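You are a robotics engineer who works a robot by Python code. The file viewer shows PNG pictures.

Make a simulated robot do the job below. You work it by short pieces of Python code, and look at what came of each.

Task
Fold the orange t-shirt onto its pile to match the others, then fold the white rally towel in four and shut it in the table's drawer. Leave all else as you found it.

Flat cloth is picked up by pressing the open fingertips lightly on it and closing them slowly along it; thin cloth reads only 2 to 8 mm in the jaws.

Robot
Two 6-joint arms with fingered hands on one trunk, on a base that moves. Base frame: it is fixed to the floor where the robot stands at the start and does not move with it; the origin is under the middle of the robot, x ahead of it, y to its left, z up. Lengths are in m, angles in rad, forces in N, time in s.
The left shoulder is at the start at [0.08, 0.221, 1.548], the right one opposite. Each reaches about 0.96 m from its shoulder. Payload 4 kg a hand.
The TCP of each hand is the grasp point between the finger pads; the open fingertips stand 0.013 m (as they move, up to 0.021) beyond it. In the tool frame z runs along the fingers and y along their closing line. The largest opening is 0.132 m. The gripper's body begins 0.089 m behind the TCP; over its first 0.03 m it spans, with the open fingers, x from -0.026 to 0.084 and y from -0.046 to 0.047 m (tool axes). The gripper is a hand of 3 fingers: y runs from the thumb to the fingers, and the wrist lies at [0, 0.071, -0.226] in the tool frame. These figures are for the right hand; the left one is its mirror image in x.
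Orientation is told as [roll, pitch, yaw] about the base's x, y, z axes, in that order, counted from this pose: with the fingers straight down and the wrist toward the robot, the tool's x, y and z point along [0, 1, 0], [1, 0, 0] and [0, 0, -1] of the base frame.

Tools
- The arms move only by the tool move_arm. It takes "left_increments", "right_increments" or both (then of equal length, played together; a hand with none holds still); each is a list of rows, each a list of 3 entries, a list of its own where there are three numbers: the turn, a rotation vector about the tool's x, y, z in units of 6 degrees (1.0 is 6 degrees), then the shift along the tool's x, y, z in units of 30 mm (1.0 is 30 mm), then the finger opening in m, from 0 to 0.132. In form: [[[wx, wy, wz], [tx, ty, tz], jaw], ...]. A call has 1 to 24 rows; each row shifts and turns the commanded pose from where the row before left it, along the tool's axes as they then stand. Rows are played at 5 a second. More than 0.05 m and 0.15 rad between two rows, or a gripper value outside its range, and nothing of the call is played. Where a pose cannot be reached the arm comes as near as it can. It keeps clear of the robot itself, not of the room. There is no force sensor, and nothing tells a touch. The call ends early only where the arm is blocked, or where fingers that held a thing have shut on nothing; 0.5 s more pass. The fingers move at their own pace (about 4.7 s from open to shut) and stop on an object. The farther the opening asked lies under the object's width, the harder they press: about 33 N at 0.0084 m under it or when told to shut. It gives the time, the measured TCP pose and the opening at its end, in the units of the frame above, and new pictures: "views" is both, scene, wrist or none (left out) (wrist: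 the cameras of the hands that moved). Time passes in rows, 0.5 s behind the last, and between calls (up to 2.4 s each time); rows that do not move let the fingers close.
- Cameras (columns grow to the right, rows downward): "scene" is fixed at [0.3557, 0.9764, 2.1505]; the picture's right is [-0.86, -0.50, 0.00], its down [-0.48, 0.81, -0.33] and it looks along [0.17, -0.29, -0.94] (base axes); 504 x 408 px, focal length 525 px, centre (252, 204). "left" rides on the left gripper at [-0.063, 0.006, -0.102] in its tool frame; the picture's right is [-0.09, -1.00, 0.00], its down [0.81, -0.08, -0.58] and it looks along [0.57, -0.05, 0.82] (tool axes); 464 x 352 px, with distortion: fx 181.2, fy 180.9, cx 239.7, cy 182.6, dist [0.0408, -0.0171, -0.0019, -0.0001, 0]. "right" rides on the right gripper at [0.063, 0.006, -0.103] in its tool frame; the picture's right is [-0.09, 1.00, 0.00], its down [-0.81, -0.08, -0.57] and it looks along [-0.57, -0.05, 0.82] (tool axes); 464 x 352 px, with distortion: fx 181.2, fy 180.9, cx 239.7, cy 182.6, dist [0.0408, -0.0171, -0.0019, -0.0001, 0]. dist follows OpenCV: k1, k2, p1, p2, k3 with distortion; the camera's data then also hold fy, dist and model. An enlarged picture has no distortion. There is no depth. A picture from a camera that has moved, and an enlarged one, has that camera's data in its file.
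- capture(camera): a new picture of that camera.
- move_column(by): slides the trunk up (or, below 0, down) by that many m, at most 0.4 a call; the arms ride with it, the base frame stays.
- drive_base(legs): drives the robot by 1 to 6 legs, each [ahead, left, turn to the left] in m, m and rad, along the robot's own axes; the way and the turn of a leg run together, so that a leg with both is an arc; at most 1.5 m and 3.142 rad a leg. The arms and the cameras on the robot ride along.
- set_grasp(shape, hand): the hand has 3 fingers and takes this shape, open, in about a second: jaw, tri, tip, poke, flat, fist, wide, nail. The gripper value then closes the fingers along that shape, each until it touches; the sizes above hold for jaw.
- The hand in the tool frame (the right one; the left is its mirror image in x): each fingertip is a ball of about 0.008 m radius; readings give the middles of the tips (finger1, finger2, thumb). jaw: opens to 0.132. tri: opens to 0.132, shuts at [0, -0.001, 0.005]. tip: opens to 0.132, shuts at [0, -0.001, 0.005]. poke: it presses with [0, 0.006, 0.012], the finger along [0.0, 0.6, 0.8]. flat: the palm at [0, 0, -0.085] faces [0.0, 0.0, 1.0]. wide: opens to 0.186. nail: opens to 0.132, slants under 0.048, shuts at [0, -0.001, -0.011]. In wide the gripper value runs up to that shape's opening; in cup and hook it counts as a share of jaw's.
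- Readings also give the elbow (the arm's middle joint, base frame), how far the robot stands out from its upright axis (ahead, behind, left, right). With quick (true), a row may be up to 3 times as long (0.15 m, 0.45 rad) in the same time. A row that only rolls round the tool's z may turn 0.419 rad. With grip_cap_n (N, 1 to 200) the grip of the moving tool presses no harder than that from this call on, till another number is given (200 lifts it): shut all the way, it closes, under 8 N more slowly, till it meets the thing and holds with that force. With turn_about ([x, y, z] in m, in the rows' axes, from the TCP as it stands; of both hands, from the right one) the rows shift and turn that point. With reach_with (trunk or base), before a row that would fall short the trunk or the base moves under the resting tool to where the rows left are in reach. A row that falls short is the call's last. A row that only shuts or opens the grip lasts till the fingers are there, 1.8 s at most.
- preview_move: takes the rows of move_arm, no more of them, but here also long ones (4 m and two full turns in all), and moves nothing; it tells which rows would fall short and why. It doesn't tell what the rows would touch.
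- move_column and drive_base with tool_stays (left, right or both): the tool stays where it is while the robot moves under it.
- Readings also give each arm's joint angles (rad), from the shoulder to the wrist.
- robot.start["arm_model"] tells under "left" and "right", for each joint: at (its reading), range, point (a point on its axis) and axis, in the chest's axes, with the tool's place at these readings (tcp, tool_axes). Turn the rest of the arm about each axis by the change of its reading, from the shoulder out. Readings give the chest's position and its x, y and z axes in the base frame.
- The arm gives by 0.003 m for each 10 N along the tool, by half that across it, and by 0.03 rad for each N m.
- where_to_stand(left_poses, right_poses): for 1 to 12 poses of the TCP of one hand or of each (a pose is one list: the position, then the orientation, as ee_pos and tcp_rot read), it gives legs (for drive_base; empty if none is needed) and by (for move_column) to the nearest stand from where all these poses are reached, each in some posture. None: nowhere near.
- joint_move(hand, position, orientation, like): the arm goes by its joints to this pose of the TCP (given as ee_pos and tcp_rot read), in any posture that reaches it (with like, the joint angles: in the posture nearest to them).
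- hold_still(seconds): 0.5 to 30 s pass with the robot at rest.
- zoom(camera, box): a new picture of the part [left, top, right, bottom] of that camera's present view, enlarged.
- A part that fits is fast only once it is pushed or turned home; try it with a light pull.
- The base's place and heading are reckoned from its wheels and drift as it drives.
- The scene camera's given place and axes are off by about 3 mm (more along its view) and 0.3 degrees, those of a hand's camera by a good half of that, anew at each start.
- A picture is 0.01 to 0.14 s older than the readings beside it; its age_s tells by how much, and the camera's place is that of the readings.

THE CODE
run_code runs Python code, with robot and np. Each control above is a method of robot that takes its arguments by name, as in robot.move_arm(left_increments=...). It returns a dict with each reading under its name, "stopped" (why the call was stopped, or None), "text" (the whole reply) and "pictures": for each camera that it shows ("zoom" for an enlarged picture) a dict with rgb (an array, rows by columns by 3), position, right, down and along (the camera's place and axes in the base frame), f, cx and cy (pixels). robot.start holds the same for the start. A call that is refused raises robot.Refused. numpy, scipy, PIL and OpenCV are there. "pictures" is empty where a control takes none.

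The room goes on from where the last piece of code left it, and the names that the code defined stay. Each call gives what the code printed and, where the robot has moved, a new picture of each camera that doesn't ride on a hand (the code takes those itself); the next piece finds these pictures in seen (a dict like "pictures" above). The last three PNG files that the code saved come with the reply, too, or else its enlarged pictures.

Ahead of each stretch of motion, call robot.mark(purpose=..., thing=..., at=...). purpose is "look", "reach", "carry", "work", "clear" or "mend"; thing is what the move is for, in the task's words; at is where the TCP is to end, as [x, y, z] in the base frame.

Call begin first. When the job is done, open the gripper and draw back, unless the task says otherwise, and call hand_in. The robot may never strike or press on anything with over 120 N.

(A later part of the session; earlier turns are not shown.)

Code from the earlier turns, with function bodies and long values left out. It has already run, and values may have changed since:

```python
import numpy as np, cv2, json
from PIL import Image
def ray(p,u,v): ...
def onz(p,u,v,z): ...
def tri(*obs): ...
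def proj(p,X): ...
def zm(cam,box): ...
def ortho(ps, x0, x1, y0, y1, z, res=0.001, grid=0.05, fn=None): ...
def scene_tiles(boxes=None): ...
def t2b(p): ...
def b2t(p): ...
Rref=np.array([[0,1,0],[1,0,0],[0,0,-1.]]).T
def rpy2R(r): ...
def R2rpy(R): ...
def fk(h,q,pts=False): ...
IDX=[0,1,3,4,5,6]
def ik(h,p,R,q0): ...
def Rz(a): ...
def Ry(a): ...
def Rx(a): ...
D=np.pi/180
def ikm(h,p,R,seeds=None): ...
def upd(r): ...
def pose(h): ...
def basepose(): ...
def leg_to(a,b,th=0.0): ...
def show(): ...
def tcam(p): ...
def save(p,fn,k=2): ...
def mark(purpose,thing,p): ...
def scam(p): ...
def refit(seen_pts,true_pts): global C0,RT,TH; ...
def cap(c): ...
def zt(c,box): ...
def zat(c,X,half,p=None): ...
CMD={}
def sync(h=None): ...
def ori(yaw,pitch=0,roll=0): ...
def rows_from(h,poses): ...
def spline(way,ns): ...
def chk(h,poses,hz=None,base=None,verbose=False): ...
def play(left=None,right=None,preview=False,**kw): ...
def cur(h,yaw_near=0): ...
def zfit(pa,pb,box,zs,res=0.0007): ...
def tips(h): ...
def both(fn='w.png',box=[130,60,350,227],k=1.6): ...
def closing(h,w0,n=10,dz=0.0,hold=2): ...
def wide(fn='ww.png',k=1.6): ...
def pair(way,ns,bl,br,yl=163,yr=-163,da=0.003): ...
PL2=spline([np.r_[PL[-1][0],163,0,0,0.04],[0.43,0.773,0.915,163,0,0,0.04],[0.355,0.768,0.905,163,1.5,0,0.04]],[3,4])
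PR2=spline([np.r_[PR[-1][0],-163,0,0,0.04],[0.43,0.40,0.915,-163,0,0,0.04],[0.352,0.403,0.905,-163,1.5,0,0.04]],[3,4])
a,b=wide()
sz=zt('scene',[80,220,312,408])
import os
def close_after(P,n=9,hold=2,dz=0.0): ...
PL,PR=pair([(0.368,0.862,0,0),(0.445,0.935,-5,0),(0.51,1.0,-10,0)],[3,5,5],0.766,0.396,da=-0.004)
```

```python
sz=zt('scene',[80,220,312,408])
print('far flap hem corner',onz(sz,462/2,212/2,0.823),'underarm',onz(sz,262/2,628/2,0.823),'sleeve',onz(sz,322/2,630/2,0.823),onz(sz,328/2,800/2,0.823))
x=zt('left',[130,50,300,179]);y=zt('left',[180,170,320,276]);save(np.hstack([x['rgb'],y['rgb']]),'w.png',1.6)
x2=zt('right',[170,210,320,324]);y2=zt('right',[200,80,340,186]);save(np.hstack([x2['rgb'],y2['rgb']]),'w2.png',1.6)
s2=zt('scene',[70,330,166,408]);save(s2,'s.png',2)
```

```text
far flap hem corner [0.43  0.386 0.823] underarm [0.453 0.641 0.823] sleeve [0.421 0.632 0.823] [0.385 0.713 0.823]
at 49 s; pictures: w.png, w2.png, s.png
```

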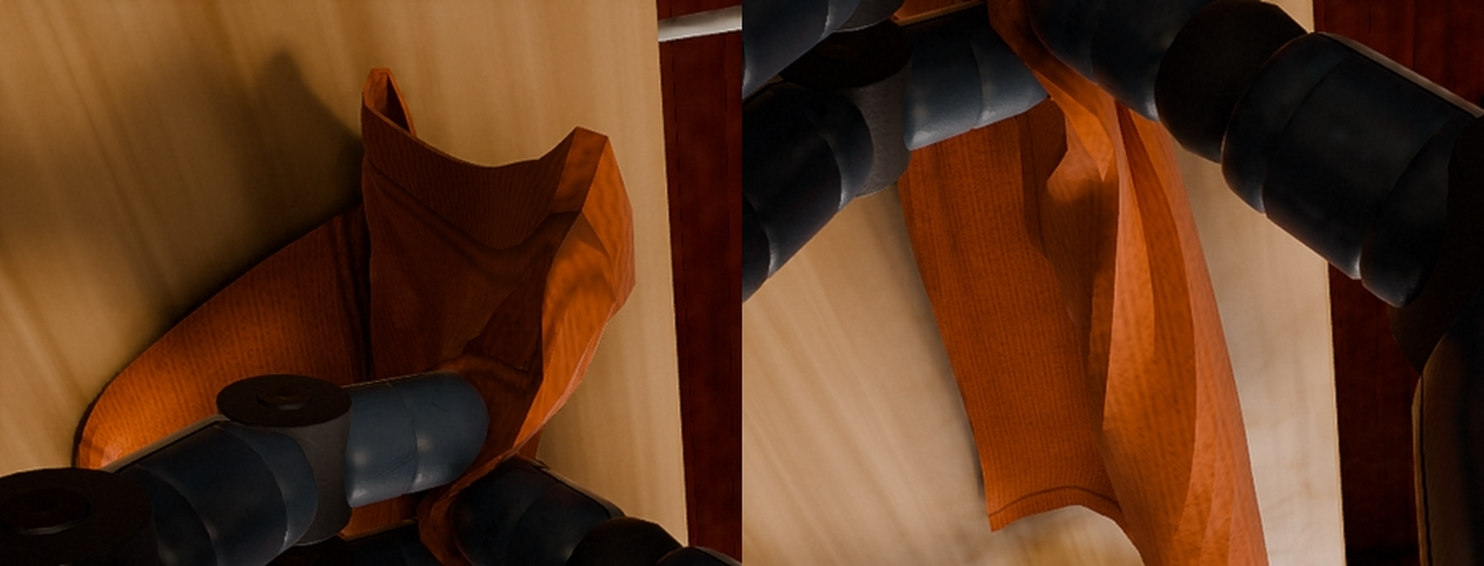

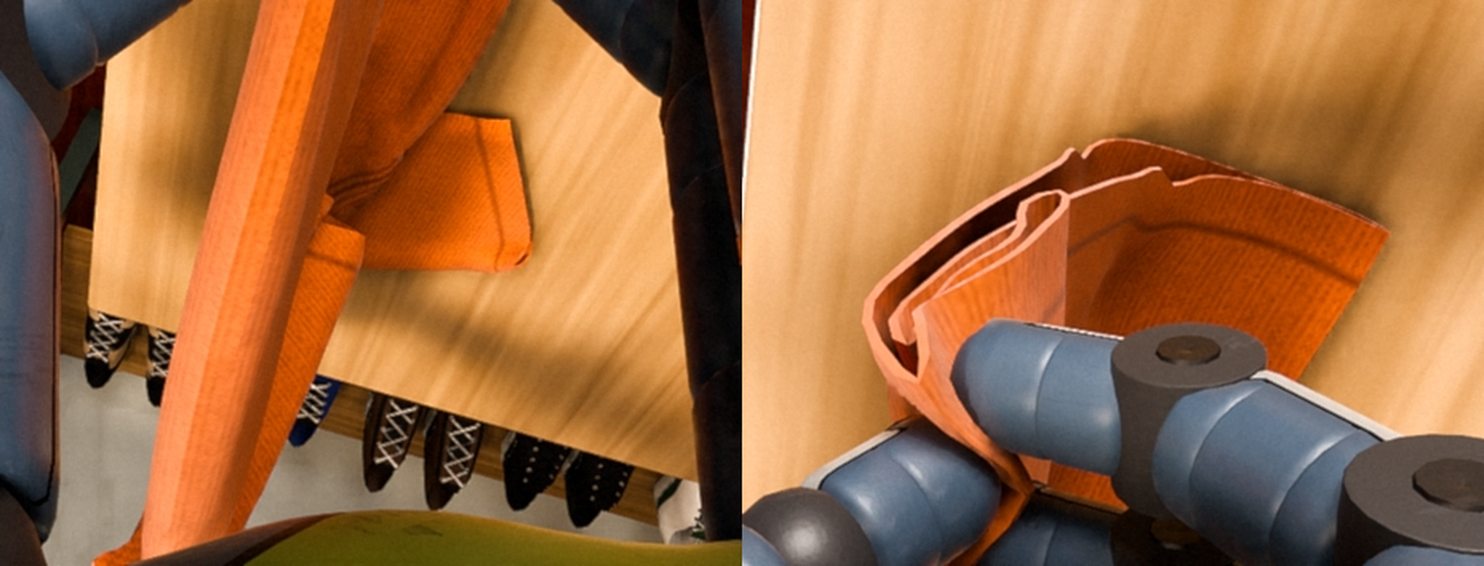

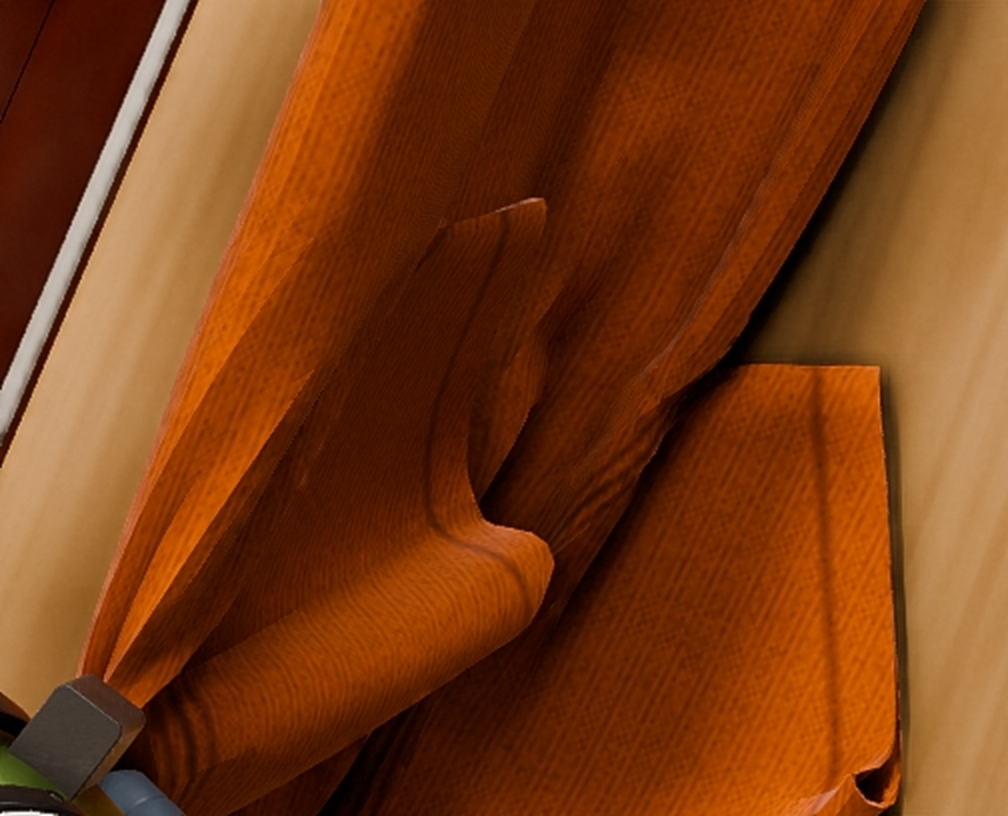

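```python
mark('work','orange t-shirt',[0.38,0.397,0.845])
PL,PR=pair([(0.508,0.975,-14,0),(0.482,0.945,-18,0),(0.455,0.898,-22,0)],[3,3,4],0.766,0.396,da=0.005)
chk('left',PL);chk('right',PR)
r=play(PL,PR)
wide();
save(zt('scene',[80,220,312,408]),'s.png',2)
```

```text
left max err 0.0000 min margin 0.14 last q [-0.032  0.337  0.     1.475  0.204 -0.757  2.791]
right max err 0.0000 min margin 0.19 last q [-0.028  0.351  0.     1.456  0.271 -0.764  2.715]
left at [0.461 0.766 0.897] err mm [ 1.019 -0.028 -1.2  ] rot err deg [-0.005  0.085 -0.056] w 0.0086
right at [0.457 0.397 0.897] err mm [ 1.679  0.64  -0.8  ] rot err deg [ 0.041 -0.024 -0.023] w 0.0098
t 52.1 chest 1.3783 ["left joints allow a turn about the tool's z of: [5.934, 0.0]", "right joints allow a turn about the tool's z of: [0.175, -5.934]"]
at 53 s; pictures: scene, ww.png, s.png
```

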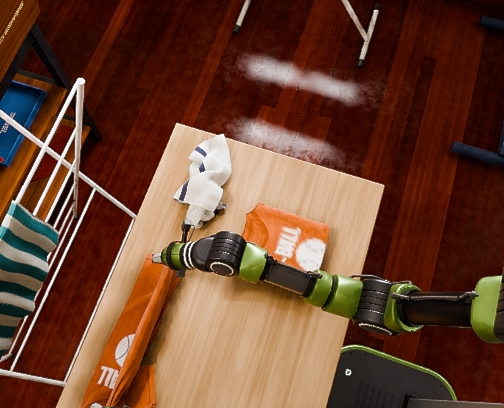

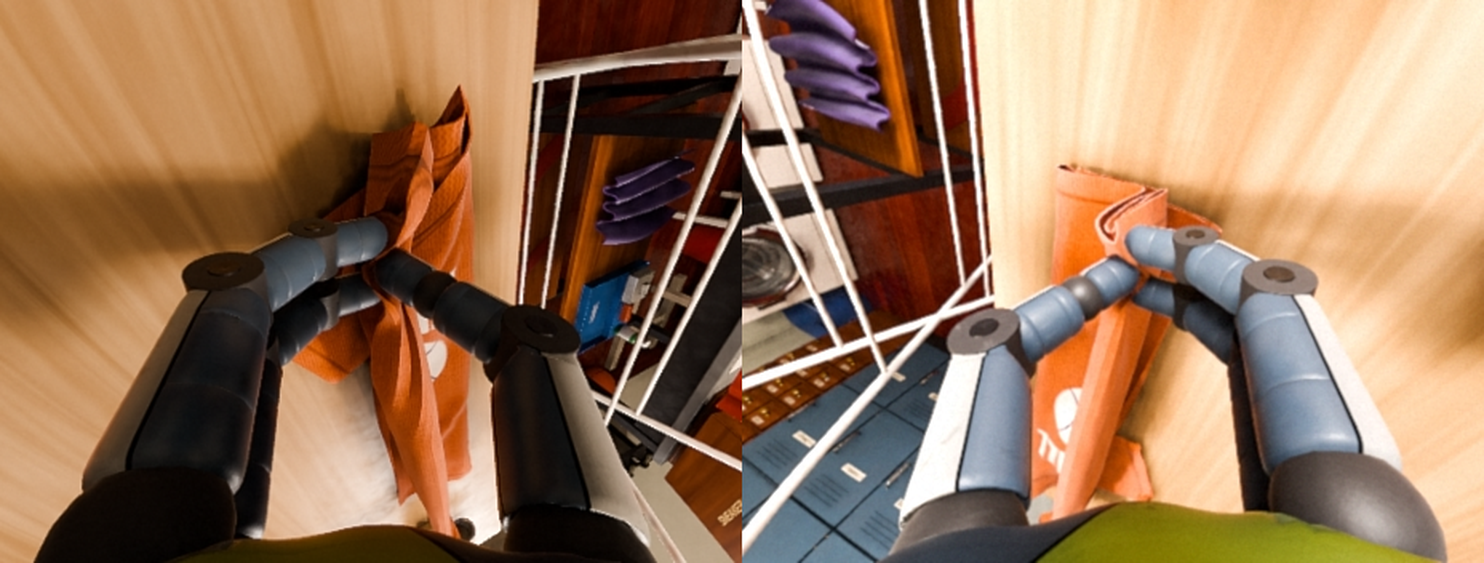

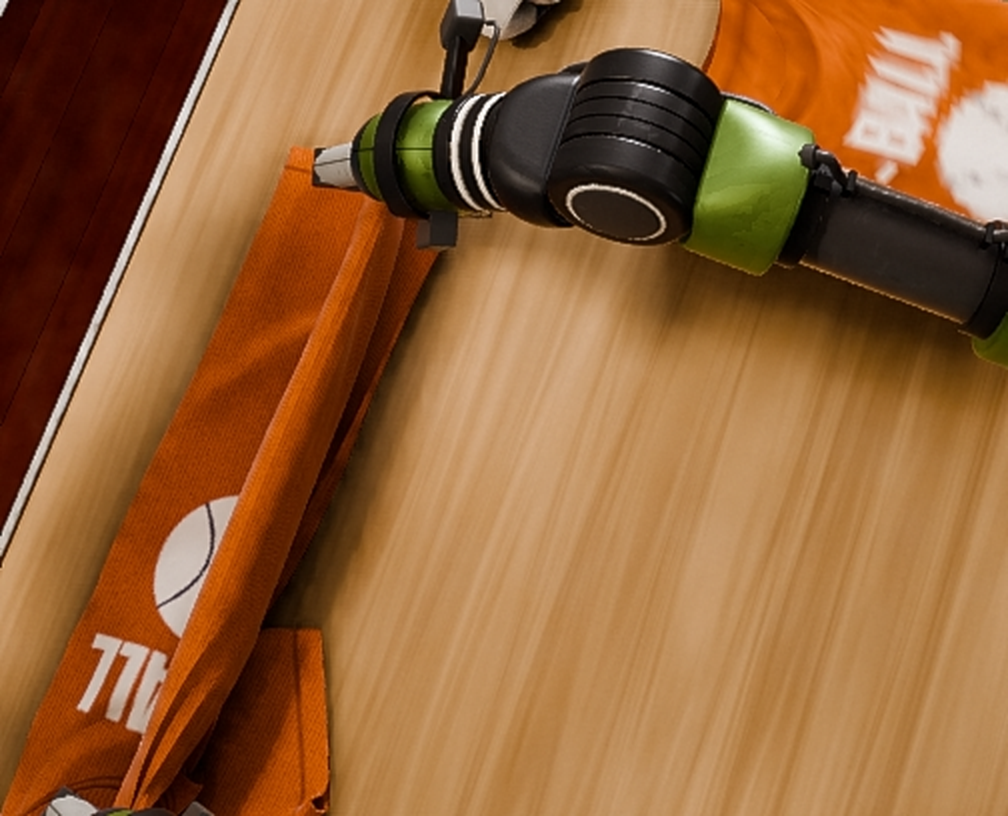

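```python
sz=zt('scene',[80,220,312,408])
for uv in [(290,148),(200,375),(90,600),(0,810)]:print(onz(sz,uv[0]/2,uv[1]/2,0.828))
a,b=cap('left'),cap('right')
print('L',onz(a,470/1.6,130/1.6,0.83),onz(a,462/1.6,86/1.6,0.83),'R',onz(b,(1060-742)/1.6,166/1.6,0.828))
x=zt('left',[180,40,330,154]);y=zt('right',[180,80,320,186]);save(np.hstack([x['rgb'],y['rgb']]),'w.png',1.6)
```

```text
[0.54  0.382 0.828]
[0.539 0.523 0.828]
[0.549 0.657 0.828]
[0.551 0.773 0.828]
L [0.552 0.796 0.83 ] [0.547 0.818 0.83 ] R [0.533 0.383 0.828]
at 55 s; pictures: w.png
```

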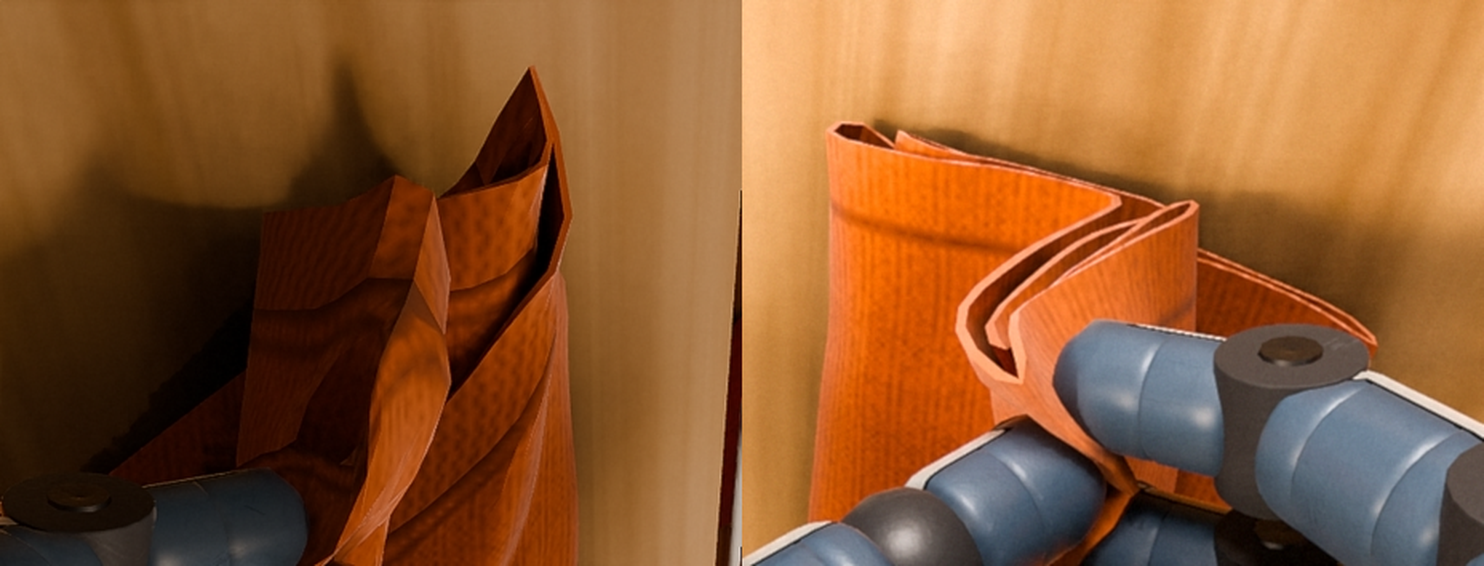

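```python
PL,PR=pair([(0.437,0.882,-22,0),(0.402,0.863,-22,0),(0.372,0.845,-22,0)],[2,3,4],0.766,0.396,da=0.0)
chk('left',PL);chk('right',PR)
r=play(PL,PR)
a,b=wide();
sz=zt('scene',[80,220,312,408])
ortho([sz],0.25,0.62,0.3,0.8,0.826,fn='o1.png',res=0.0006);
both();
```

```text
left max err 0.0000 min margin 0.21 last q [-0.045  0.087  0.     1.653  0.205 -0.685  2.787]
right max err 0.0000 min margin 0.29 last q [-0.028  0.114  0.     1.622  0.292 -0.697  2.686]
left at [0.373 0.766 0.844] err mm [ 0.672  0.206 -0.9  ] rot err deg [-0.005  0.085  0.059] w 0.0084
right at [0.373 0.397 0.844] err mm [ 0.897  0.633 -1.   ] rot err deg [0.106 0.118 0.018] w 0.0098
t 60.0 chest 1.3783 ["left joints allow a turn about the tool's z of: [2.443, 0.0]", "right joints allow a turn about the tool's z of: [0.175, -2.443]"]
at 61 s; pictures: scene, ww.png, o1.png, w.png
```

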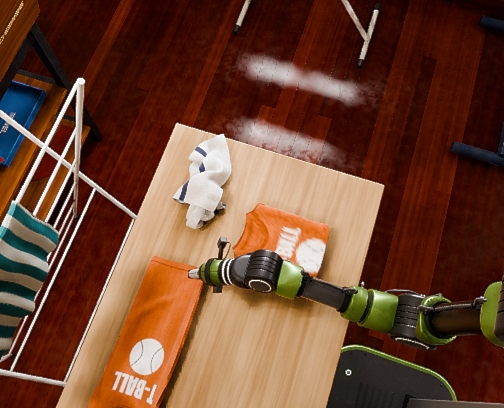

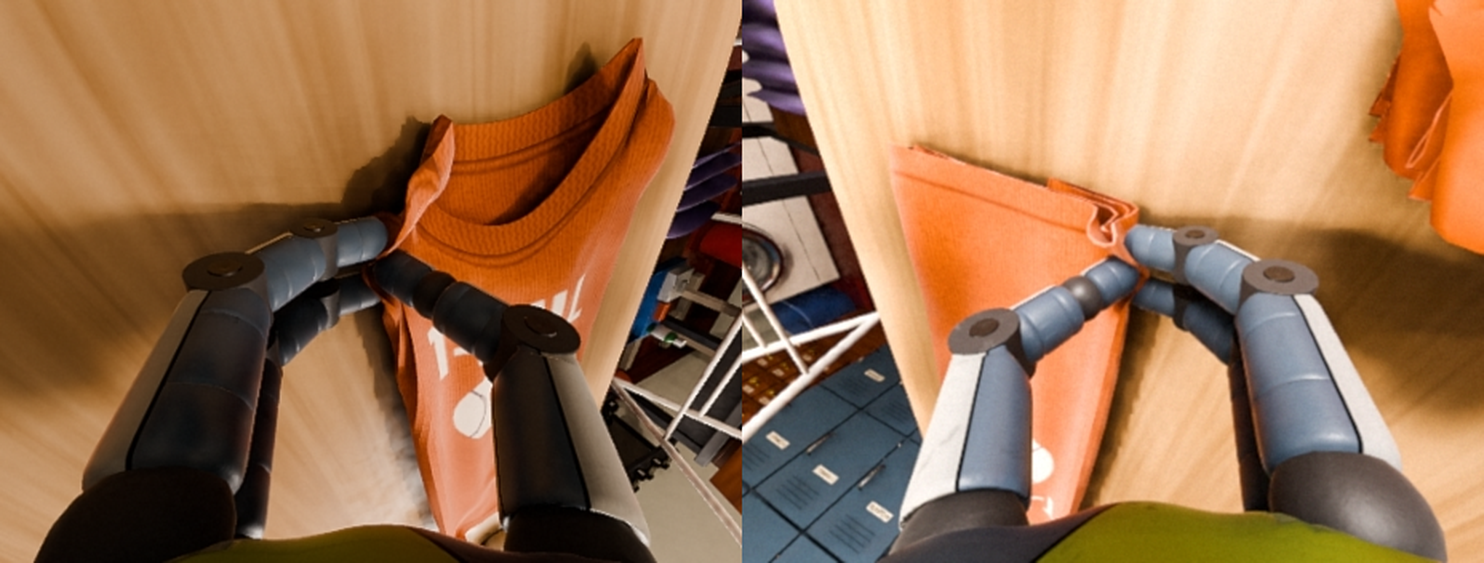

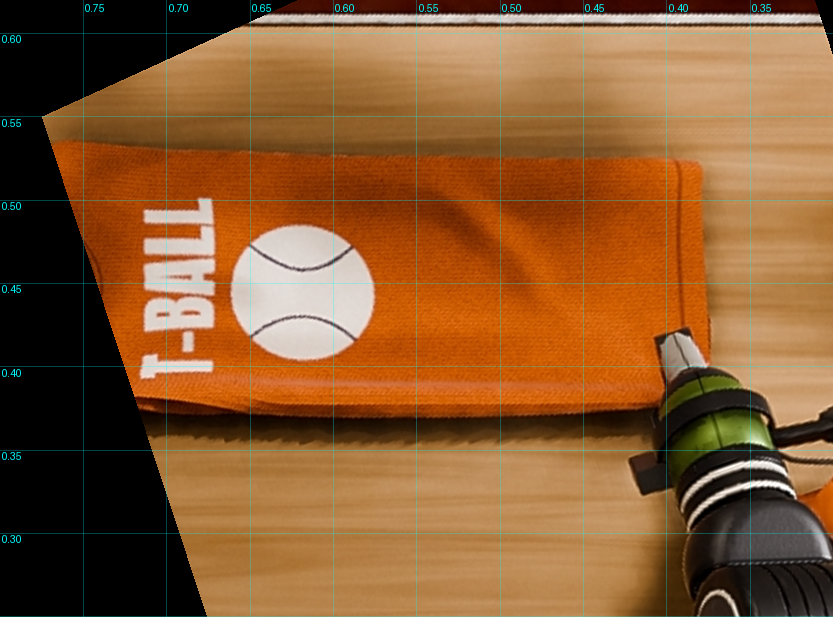

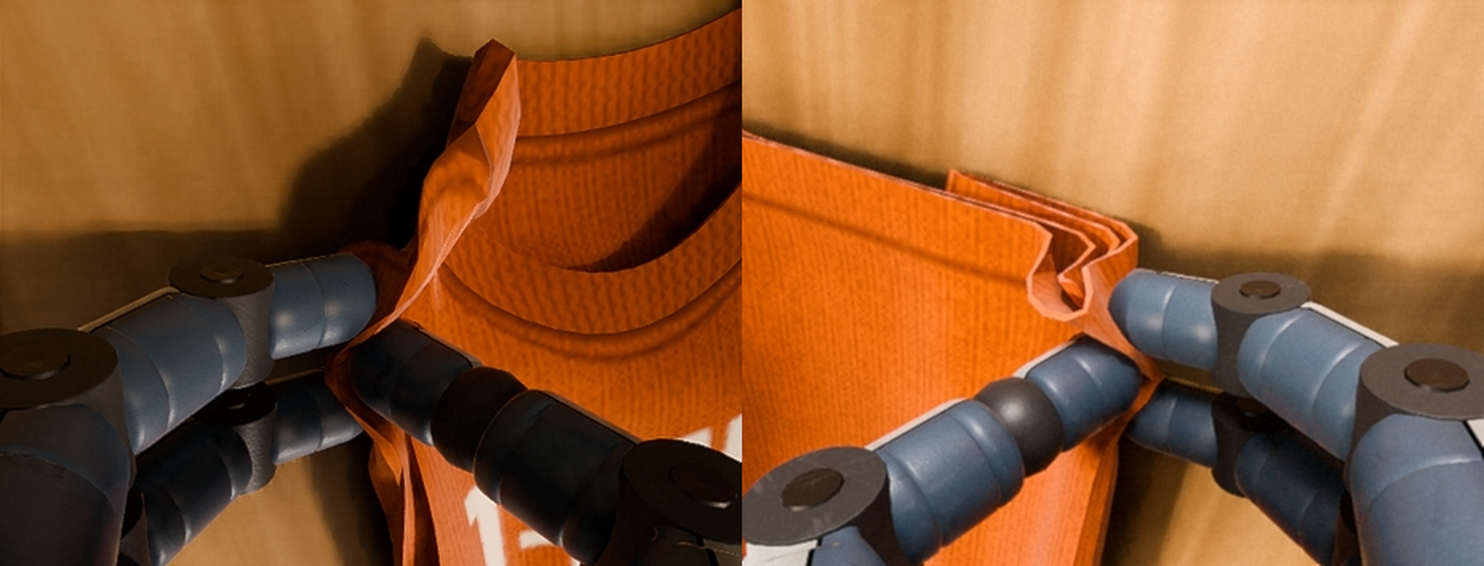

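```python
def pairpose(c,ang,sep=0.112,tl=10,tr=4,pl=0,pr=0,dyl=0,dyr=0,w=0):
    "c: middle of the fold line; ang: 0 at the pick (line along a), -90 at the pile. Returns left,right (p,R,w)"
    Z=Rz(ang*D);c=np.array(c,float)
    RL=Z@Rx(pl*D)@Ry(-tl*D)@Rz((90+dyl)*D)@Rref
    RR=Z@Rx(pr*D)@Ry(tr*D)@Rz((-90+dyr)*D)@Rref
    return (c+Z@np.array([-sep/2,0,0]),RL,w),(c+Z@np.array([sep/2,0,0]),RR,w)
def ikb(h,P,base,hz,q0):
    cp=np.array([base[0]+0.004,base[1],hz]);CA=Rz(base[2])
    return ik(h,CA.T@(P[0]-cp),CA.T@P[1],q0)
def test(base,hz1,hz2,base2=None):
    qL=np.array([0,.5,0,1,0.7,-1.3,1.6]);qR=qL.copy();print('base',base,base2)
    seq=[('pick',pairpose([0.443,0.597,0.837],0),hz1,base),
         ('lift',pairpose([0.443,0.597,1.10],0),hz2,base),
         ('mid',pairpose([0.40,0.43,1.11],-45,pl=15),hz2,base2 or base),
         ('over',pairpose([0.33,0.255,1.10],-90,pl=30,dyr=15,dyl=10),hz2,base2 or base),
         ('half',pairpose([0.24,0.255,0.99],-90,pl=25,dyr=15,dyl=10),hz2,base2 or base),
         ('place',pairpose([0.125,0.255,0.885],-90,pl=20,dyr=15,dyl=10),hz2,base2 or base)]
    for nm,(L,R),hz,b in seq:
        qL,eL,mL=ikb('left',L,b,hz,qL);qR,eR,mR=ikb('right',R,b,hz,qR)
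        print(nm,'L %.3f %.2f'%(eL,mL),qL[IDX],'R %.3f %.2f'%(eR,mR),qR[IDX])
test((-0.17,0.50,0),1.378,1.56)
test((-0.19,0.53,0),1.33,1.53)
test((-0.17,0.52,0),1.378,1.56,(-0.28,0.45,0))
```

```text
base (-0.17, 0.5, 0) None
pick L 0.000 0.46 [-0.118  0.167  1.638  0.673 -1.546  1.701] R 0.004 0.18 [-0.39   1.014  0.212  0.757 -1.101  1.674]
lift L 0.000 0.28 [-0.118  0.218  1.812  0.683 -1.722  1.842] R 0.000 0.60 [-0.389  0.87   0.739  0.674 -1.408  1.943]
mid L 0.000 0.01 [-0.462  0.337  1.707  0.516 -2.002  1.395] R 0.000 0.43 [-0.104  0.362  1.646  0.465 -1.476  2.57 ]
over L 0.000 0.11 [-0.767  0.409  1.546  0.326 -1.899  0.925] R 0.000 0.31 [ 0.311  0.042  2.044  0.41  -1.489  2.688]
half L 0.000 0.31 [-0.872  0.232  1.489  0.372 -1.696  0.978] R 0.000 0.55 [ 0.408 -0.255  2.01   0.493 -1.23   2.456]
place L 0.000 0.58 [-1.05   0.104  1.353  0.44  -1.429  1.059] R 0.000 0.66 [ 0.658 -0.49   1.867  0.687 -1.054  1.996]
base (-0.19, 0.53, 0) None
pick L 0.000 0.41 [-0.177  0.254  1.663  0.657 -1.599  1.814] R 0.000 0.43 [-0.336  0.963  0.461  0.706 -1.299  1.78 ]
lift L 0.000 0.27 [-0.177  0.308  1.779  0.667 -1.734  1.919] R 0.000 0.52 [-0.336  0.905  0.759  0.678 -1.484  1.936]
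mid L 0.002 0.00 [-0.498  0.442  1.634  0.518 -2.007  1.443] R 0.000 0.46 [-0.042  0.434  1.626  0.494 -1.548  2.544]
over L 0.000 0.09 [-0.781  0.525  1.448  0.327 -1.913  0.944] R 0.000 0.33 [ 0.367  0.149  2.008  0.44  -1.573  2.673]
half L 0.000 0.27 [-0.88   0.338  1.427  0.374 -1.733  1.001] R 0.000 0.55 [ 0.47  -0.161  2.015  0.509 -1.345  2.45 ]
place L 0.000 0.52 [-1.045  0.191  1.33   0.437 -1.49   1.081] R 0.000 0.65 [ 0.71  -0.42   1.915  0.664 -1.178  2.033]
base (-0.17, 0.52, 0) (-0.28, 0.45, 0)
pick L 0.000 0.49 [-0.163  0.175  1.628  0.662 -1.517  1.734] R 0.000 0.21 [-0.361  0.996  0.246  0.749 -1.146  1.671]
lift L 0.000 0.31 [-0.163  0.225  1.803  0.667 -1.695  1.872] R 0.000 0.56 [-0.361  0.834  0.808  0.675 -1.451  1.941]
mid L 0.000 0.05 [-0.296  0.557  1.354  0.495 -1.96   1.179] R 0.000 0.48 [-0.167  0.69   1.102  0.453 -1.255  2.526]
over L 0.000 0.14 [-0.569  0.562  1.295  0.324 -1.867  0.706] R 0.000 0.19 [ 0.136  0.283  1.729  0.312 -1.364  2.808]
half L 0.000 0.28 [-0.643  0.363  1.3    0.367 -1.725  0.744] R 0.000 0.31 [ 0.168 -0.01   1.772  0.359 -1.138  2.691]
place L 0.000 0.48 [-0.774  0.186  1.247  0.43  -1.524  0.799] R 0.000 0.55 [ 0.242 -0.288  1.729  0.489 -0.875  2.455]
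at 61 s; pictures: none, as the robot has not moved
```

```python
mark('clear','orange t-shirt',[0.33,0.45,0.94])
PL=spline([cur('left',163),[0.364,0.766,0.843,163,-20,0,0.018],[0.356,0.766,0.850,163,-16,0,0.042],[0.345,0.766,0.885,158,-10,0,0.05],[0.32,0.77,0.94,135,-6,0,0.06]],[3,4,3,4])
PR=spline([cur('right',-163),[0.364,0.396,0.843,-163,-20,0,0.018],[0.356,0.396,0.850,-163,-16,0,0.042],[0.348,0.40,0.885,-158,-10,0,0.05],[0.345,0.46,0.94,-135,-3,0,0.06]],[3,4,3,4])
chk('left',PL);chk('right',PR)
r=play(PL,PR)
a,b=wide()
sz=zt('scene',[80,220,312,408])
ortho([a,sz],0.25,0.62,0.3,0.88,0.826,fn='o1.png',res=0.0006);
ortho([b,a],0.25,0.62,0.3,0.88,0.826,fn='o2.png',res=0.0006);
```

```text
left max err 0.0000 min margin 0.17 last q [ 0.036  0.224  0.     1.867  0.482 -1.469  2.426]
right max err 0.0000 min margin 0.25 last q [-0.1    0.347  0.     1.701  0.433 -1.444  2.498]
left at [0.321 0.771 0.94 ] err mm [ 1.39   0.852 -0.3  ] rot err deg [-0.089  0.007  0.274] w 0.06
right at [0.346 0.46  0.94 ] err mm [ 1.146  0.356 -0.   ] rot err deg [0.    0.164 0.281] w 0.0596
t 64.8 chest 1.3783 ["left joints allow a turn about the tool's z of: [0.873, -0.524]", "right joints allow a turn about the tool's z of: [0.349, -1.047]"]
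at 65 s; pictures: scene, ww.png, o1.png, o2.png
```

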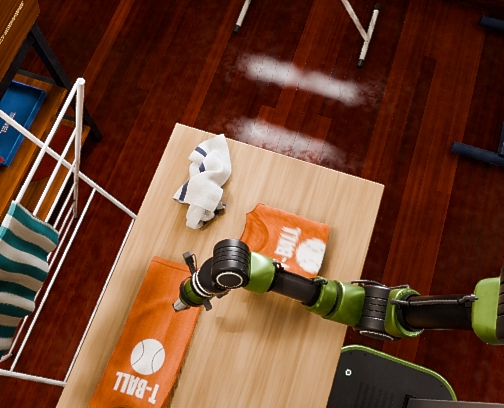

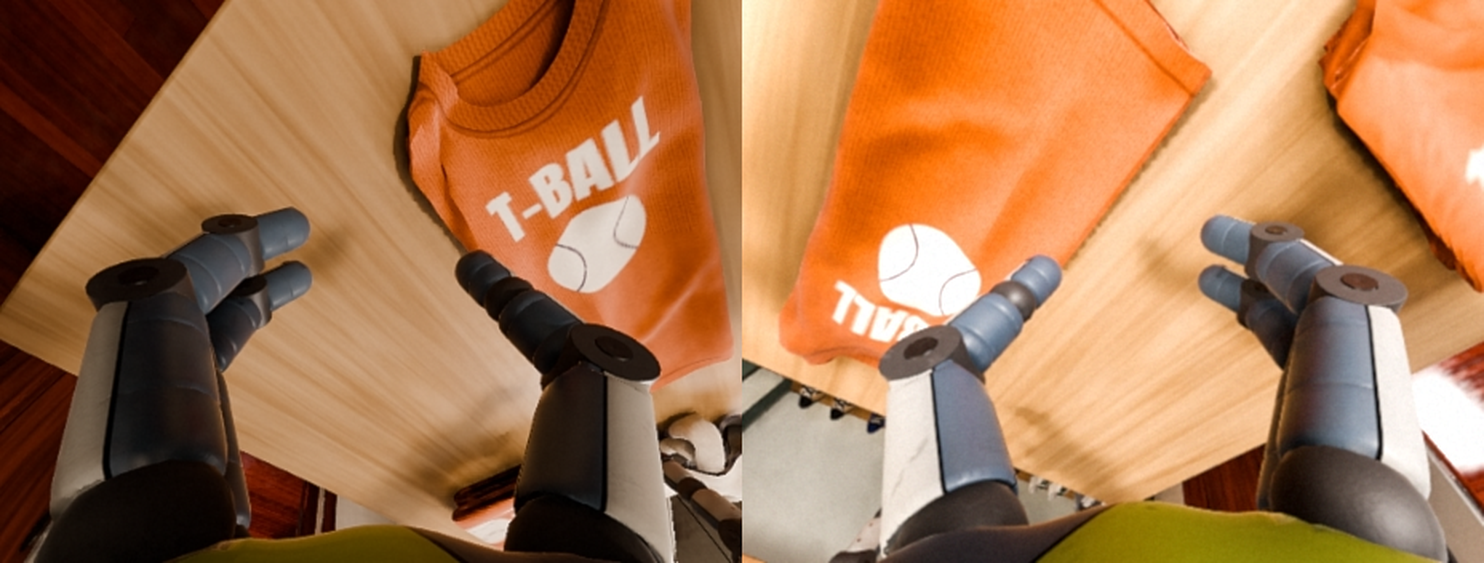

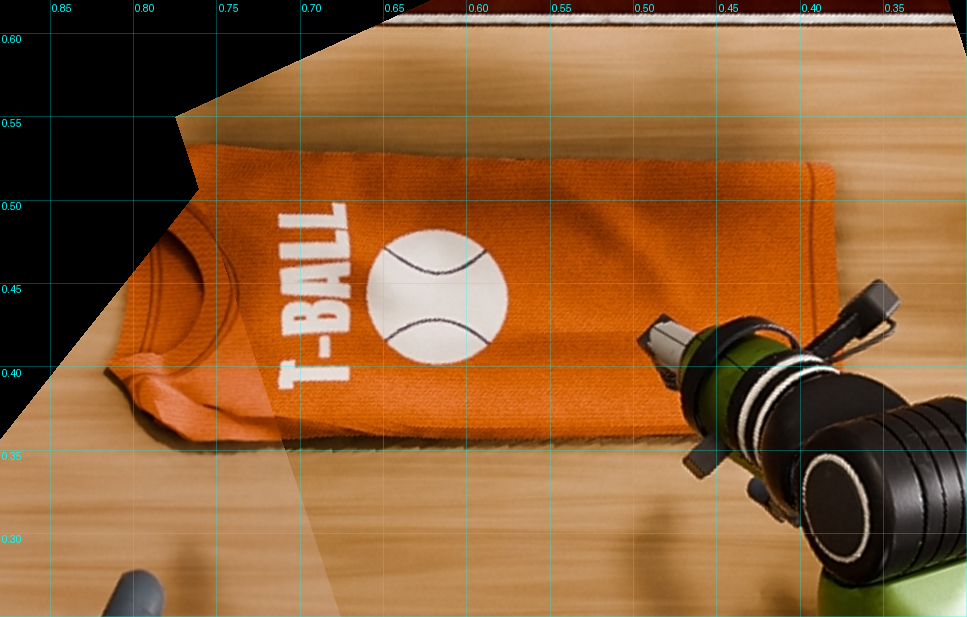

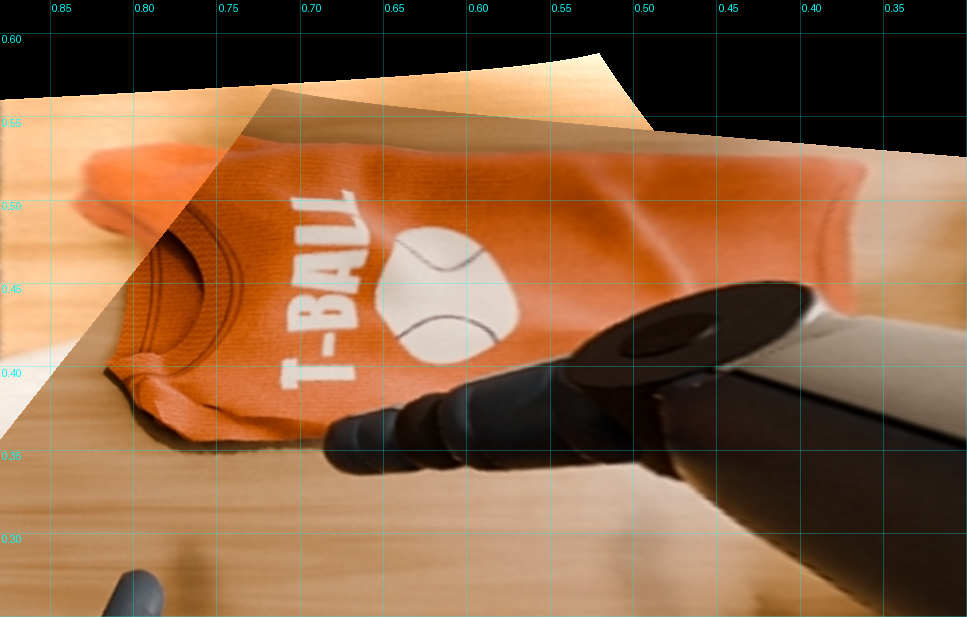

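```python
mark('reach','orange t-shirt',[0.498,0.596,0.84])
a0,b0,t0=basepose()
def legs_via(pts,th=0.0):
    a0,b0,t0=basepose();out=[];n=len(pts)
    for i,(a,b) in enumerate(pts):
        t1=th;dt=t1-t0
        d=Rz(-(t0+dt/2))@np.array([a-a0,b-b0,0]);out.append([float(d[0]),float(d[1]),float(dt)]);a0,b0,t0=a,b,t1
    return out
lg=legs_via([(-0.245,0.52),(-0.16,0.51)],0.0);print(lg)
r=upd(robot.drive_base(legs=lg));show();print(r['text'].split('\n')[-3:])
a,b=wide()
ortho([b],0.0,0.62,0.1,0.9,0.828,fn='o1.png',res=0.0008);
ortho([a],0.0,0.62,0.1,0.9,0.828,fn='o2.png',res=0.0008);
```

```text
[[0.024286260713238694, -0.07627186949962726, 0.02668586864492503], [0.08499999999999999, -0.010000000000000009, 0.0]]
left [0.426 0.701 0.94 ] [ -4.068   4.297 136.783] w 0.06 q [ 0.035  0.216  0.     1.883  0.478 -1.471  2.433]
right [0.459 0.392 0.94 ] [   1.891    2.12  -133.08 ] w 0.0596 q [-0.098  0.342  0.     1.716  0.438 -1.454  2.498]
base [-0.165  0.51   0.002] chest z 1.3783 t 67.5 stopped None
['stands out: [0.68, 0.29, 0.3, 0.3]', 'chest position: [0.0517, 0.8131, 1.3783]', 'chest axes: [[0.973, 0.2307, -0.0021], [-0.2307, 0.973, -0.0002], [0.002, 0.0007, 1.0]]']
at 68 s; pictures: scene, ww.png, o1.png, o2.png
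```

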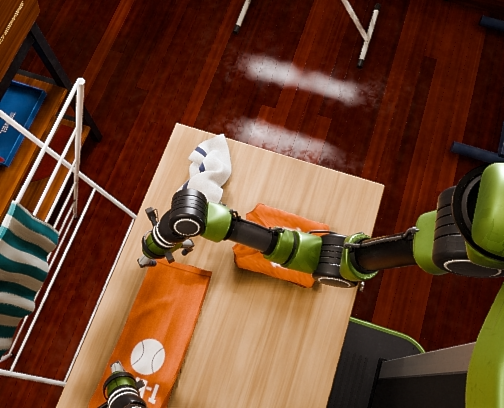

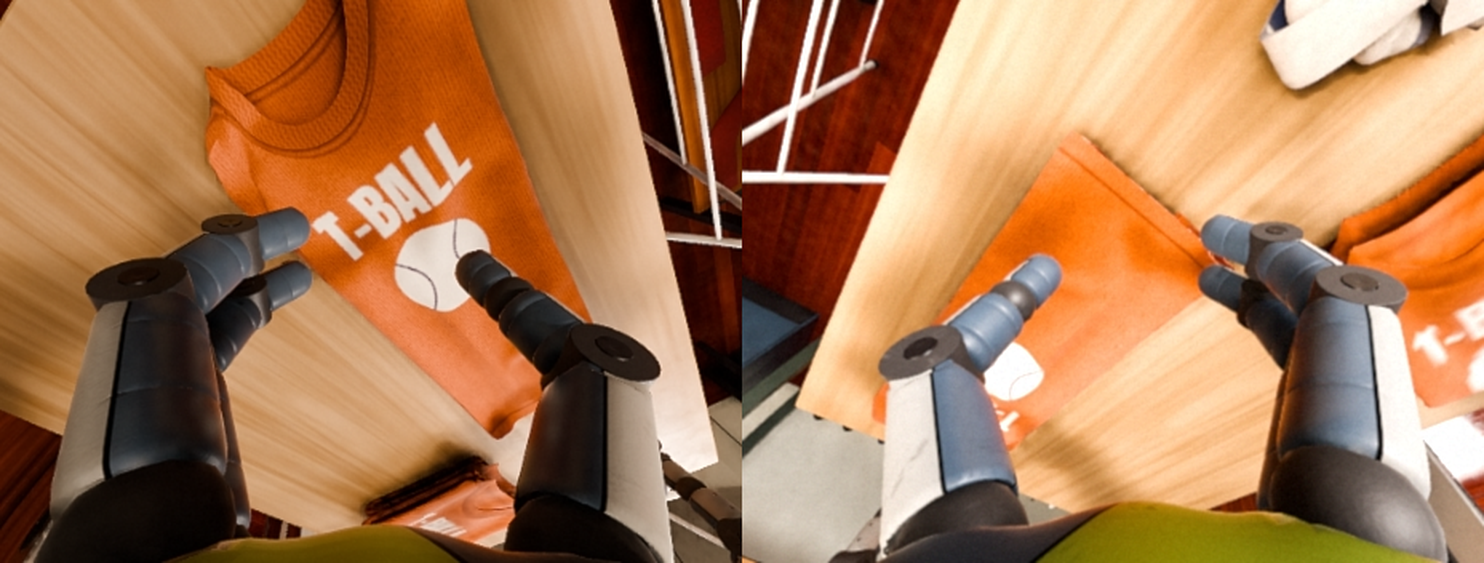

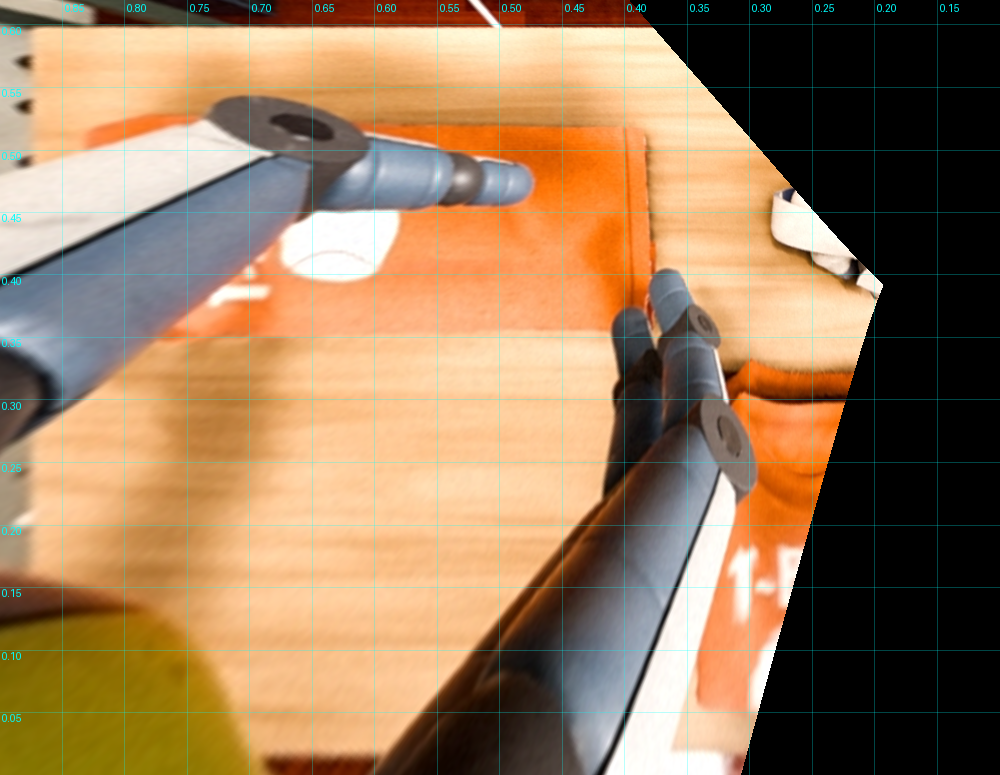

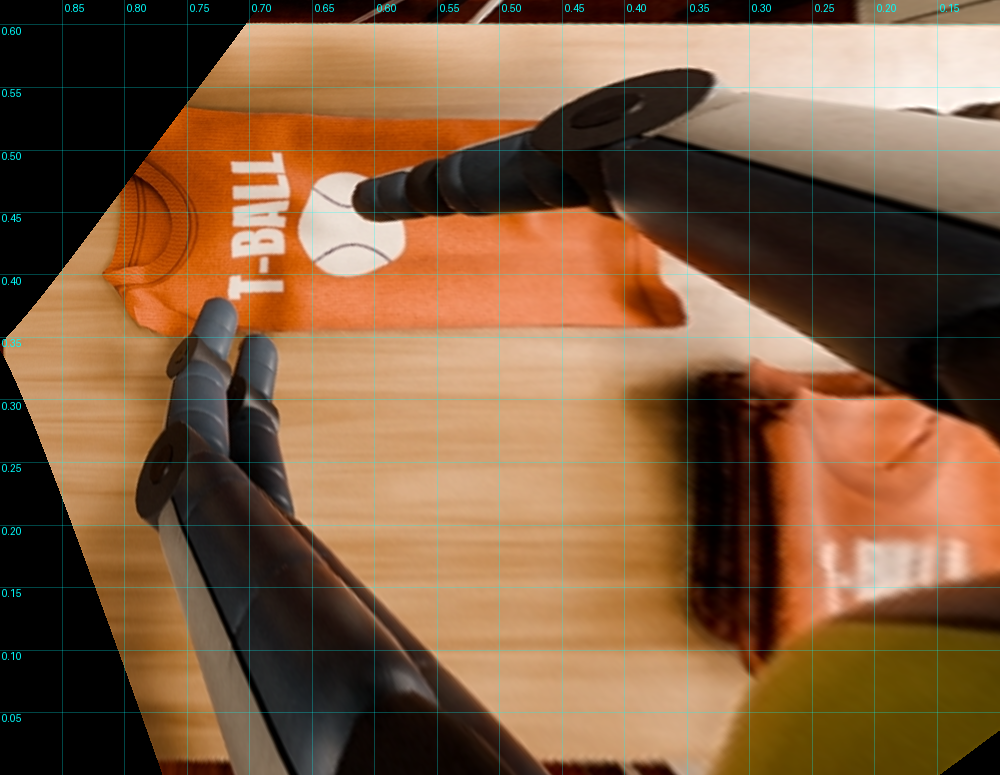

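```python
sync()
for h in CMD:CMD[h][2]=0.06
PL=spline([cur('left',135),[0.385,0.62,0.905,97,-10,2,0.062],[0.385,0.596,0.872,90,-10,2.5,0.062]],[7,4])
PR=spline([cur('right',-135),[0.495,0.555,0.905,-97,3,-2,0.062],[0.495,0.596,0.872,-90,3,-2,0.062]],[7,4])
chk('left',PL);chk('right',PR)
PL2=spline([np.r_[PL[-1][0],90,-10,2.5,0.062],[0.385,0.596,0.835,90,-10,2.5,0.062]],[4])
PR2=spline([np.r_[PR[-1][0],-90,3,-2,0.062],[0.495,0.596,0.835,-90,3,-2,0.062]],[4])
chk('right',PR2)
play(PL+PL2,PR+PR2,preview=True);
```

```text
left max err 0.0000 min margin 0.36 last q [-0.175  0.177  0.     1.74   0.618 -1.616  1.8  ]
right max err 0.0000 min margin 0.52 last q [-0.387  0.812  0.     0.725  0.643 -1.346  1.896]
right max err 0.0000 min margin 0.47 last q [-0.387  0.867  0.     0.509  0.672 -1.219  1.794]
every row is in reach
left fingertips at the last pose, as now bent (base frame): [[0.567, 1.058, 0.834], [0.544, 1.053, 0.829], [0.573, 0.981, 0.829]]
right fingertips at the last pose, as now bent (base frame): [[0.691, 1.009, 0.83], [0.667, 1.003, 0.832], [0.662, 1.081, 0.829]]
at 68 s; pictures: scene
```

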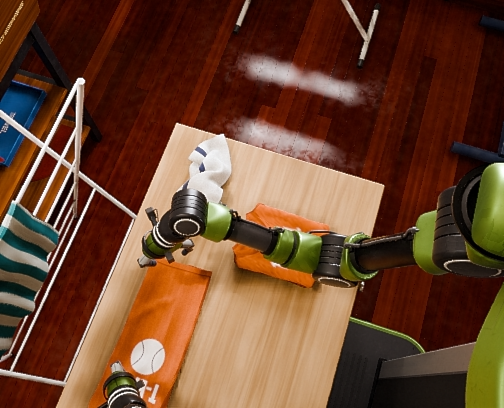

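```python
mark('reach','orange t-shirt',[0.495,0.596,0.836])
r=play(PL,PR)
a,b=wide()
save(zt('scene',[90,270,260,408]),'s.png',2)
ortho([b],0.3,0.62,0.4,0.8,0.828,fn='o1.png',res=0.0006);
print(tips('left'),tips('right'))
```

```text
left at [0.386 0.595 0.872] err mm [ 0.691 -0.592 -0.2  ] rot err deg [ 0.193 -0.198  0.078] w 0.0612
right at [0.496 0.595 0.871] err mm [ 0.723 -0.74  -0.7  ] rot err deg [-0.12  -0.021  0.122] w 0.0612
t 71.2 chest 1.3783 ["left joints allow a turn about the tool's z of: [0.524, -1.047]", "right joints allow a turn about the tool's z of: [0.873, -0.349]"]
[[0.398 0.633 0.871]
 [0.374 0.635 0.866]
 [0.386 0.556 0.866]] [[0.507 0.557 0.867]
 [0.484 0.557 0.868]
 [0.496 0.635 0.866]]
at 71 s; pictures: scene, ww.png, s.png, o1.png
```

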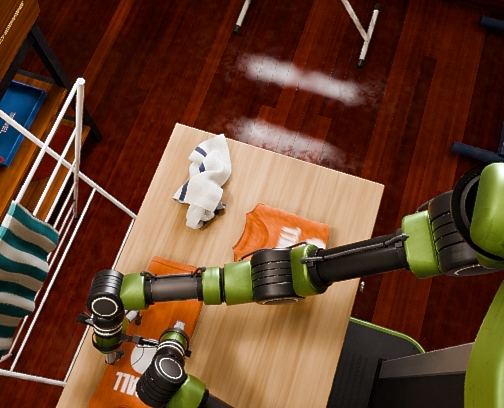

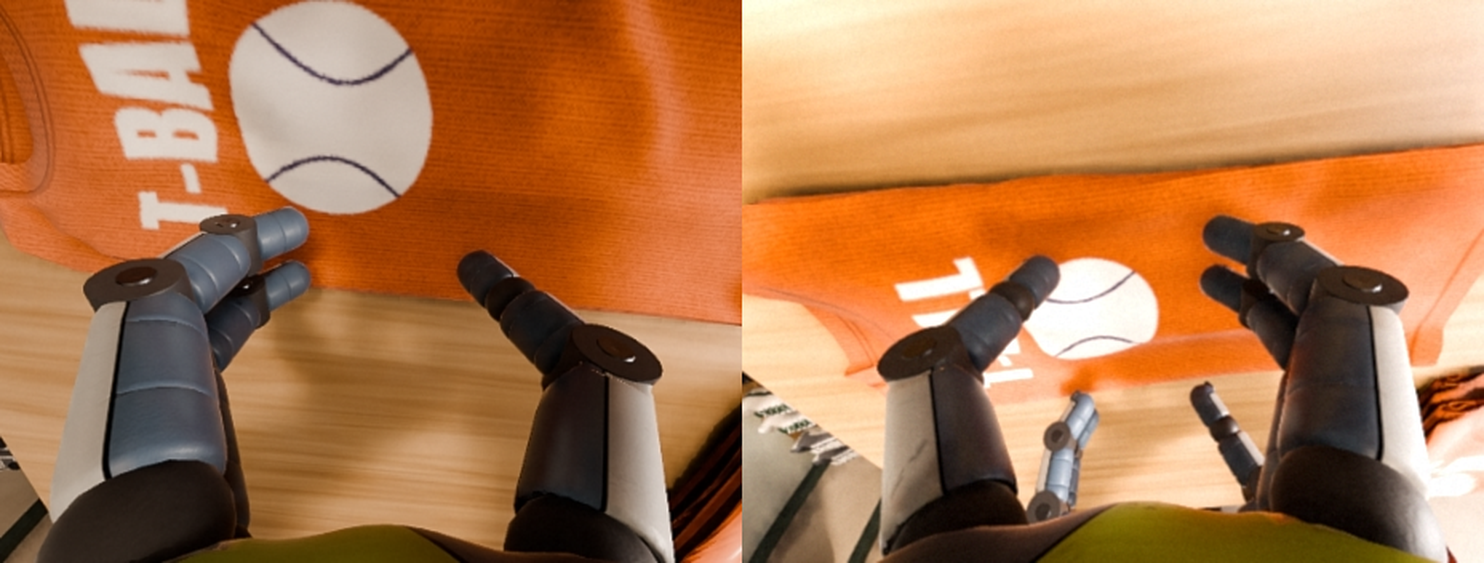

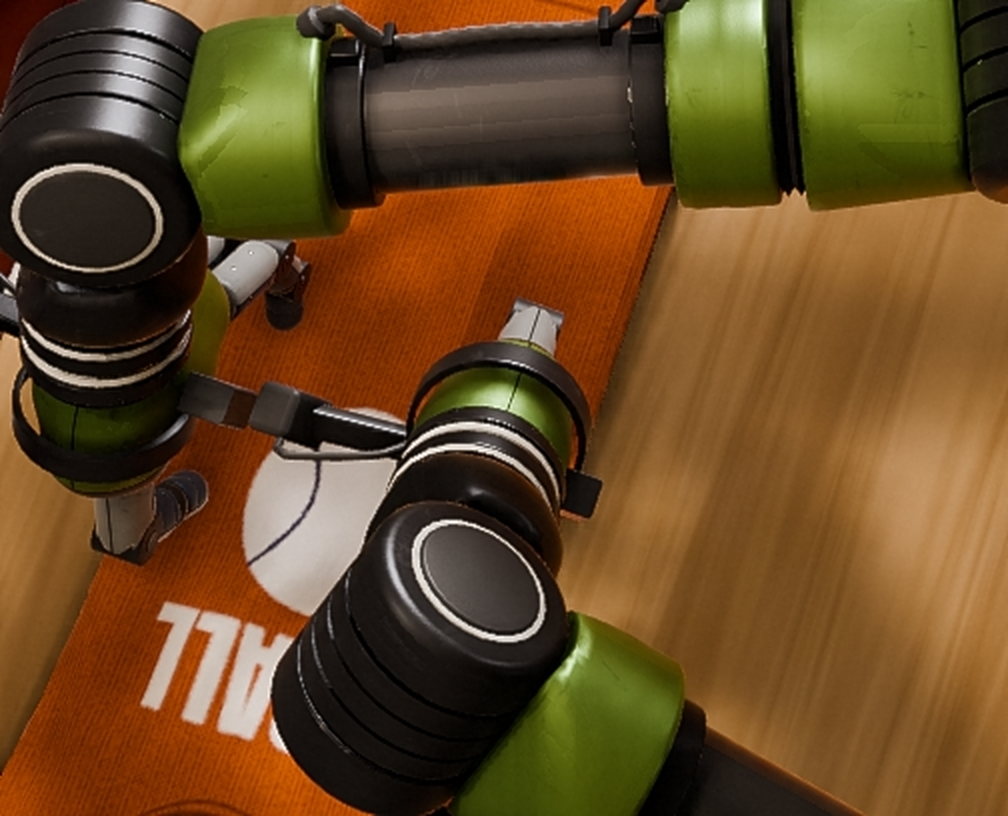

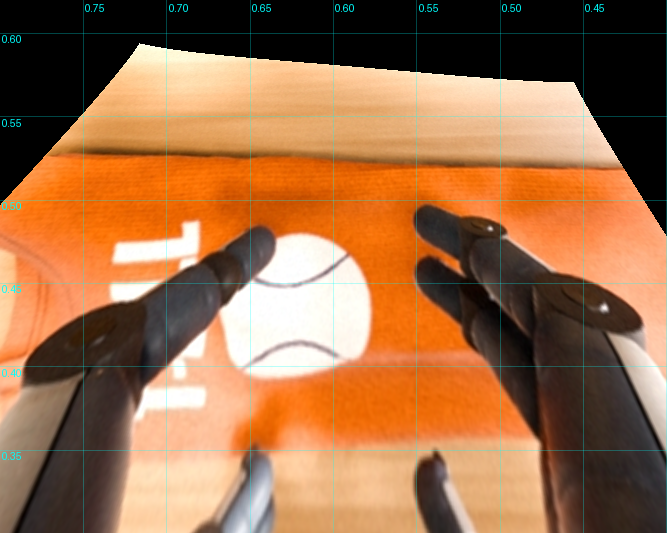

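```python
PL=spline([cur('left',90),[0.382,0.595,0.848,90,-11,3.5,0.062],[0.382,0.595,0.8355,90,-11,3.5,0.062]],[3,3])
PR=spline([cur('right',-90),[0.498,0.595,0.848,-90,3,-0.5,0.062],[0.498,0.595,0.835,-90,3,-0.5,0.062]],[3,3])
r=play(close_after(PL,n=12,hold=2,dz=-0.001),close_after(PR,n=12,hold=2,dz=-0.001))
print(tips('left'),tips('right'))
a,b=wide();both();
save(zt('scene',[90,250,285,408]),'s.png',2)
```

```text
left at [0.382 0.594 0.836] err mm [ 0.436 -0.786  1.6  ] rot err deg [ 0.11  -0.001  0.087] w 0.0148
right at [0.499 0.594 0.835] err mm [ 1.356 -0.894  1.1  ] rot err deg [-0.302 -0.021  0.178] w 0.0122
t 78.2 chest 1.3783 ["left joints allow a turn about the tool's z of: [0.698, -1.047]", "right joints allow a turn about the tool's z of: [0.873, -0.175]"]
[[0.396 0.604 0.836]
 [0.371 0.606 0.832]
 [0.383 0.584 0.835]] [[0.511 0.585 0.832]
 [0.487 0.585 0.833]
 [0.499 0.602 0.835]]
at 78 s; pictures: scene, ww.png, w.png, s.png
```

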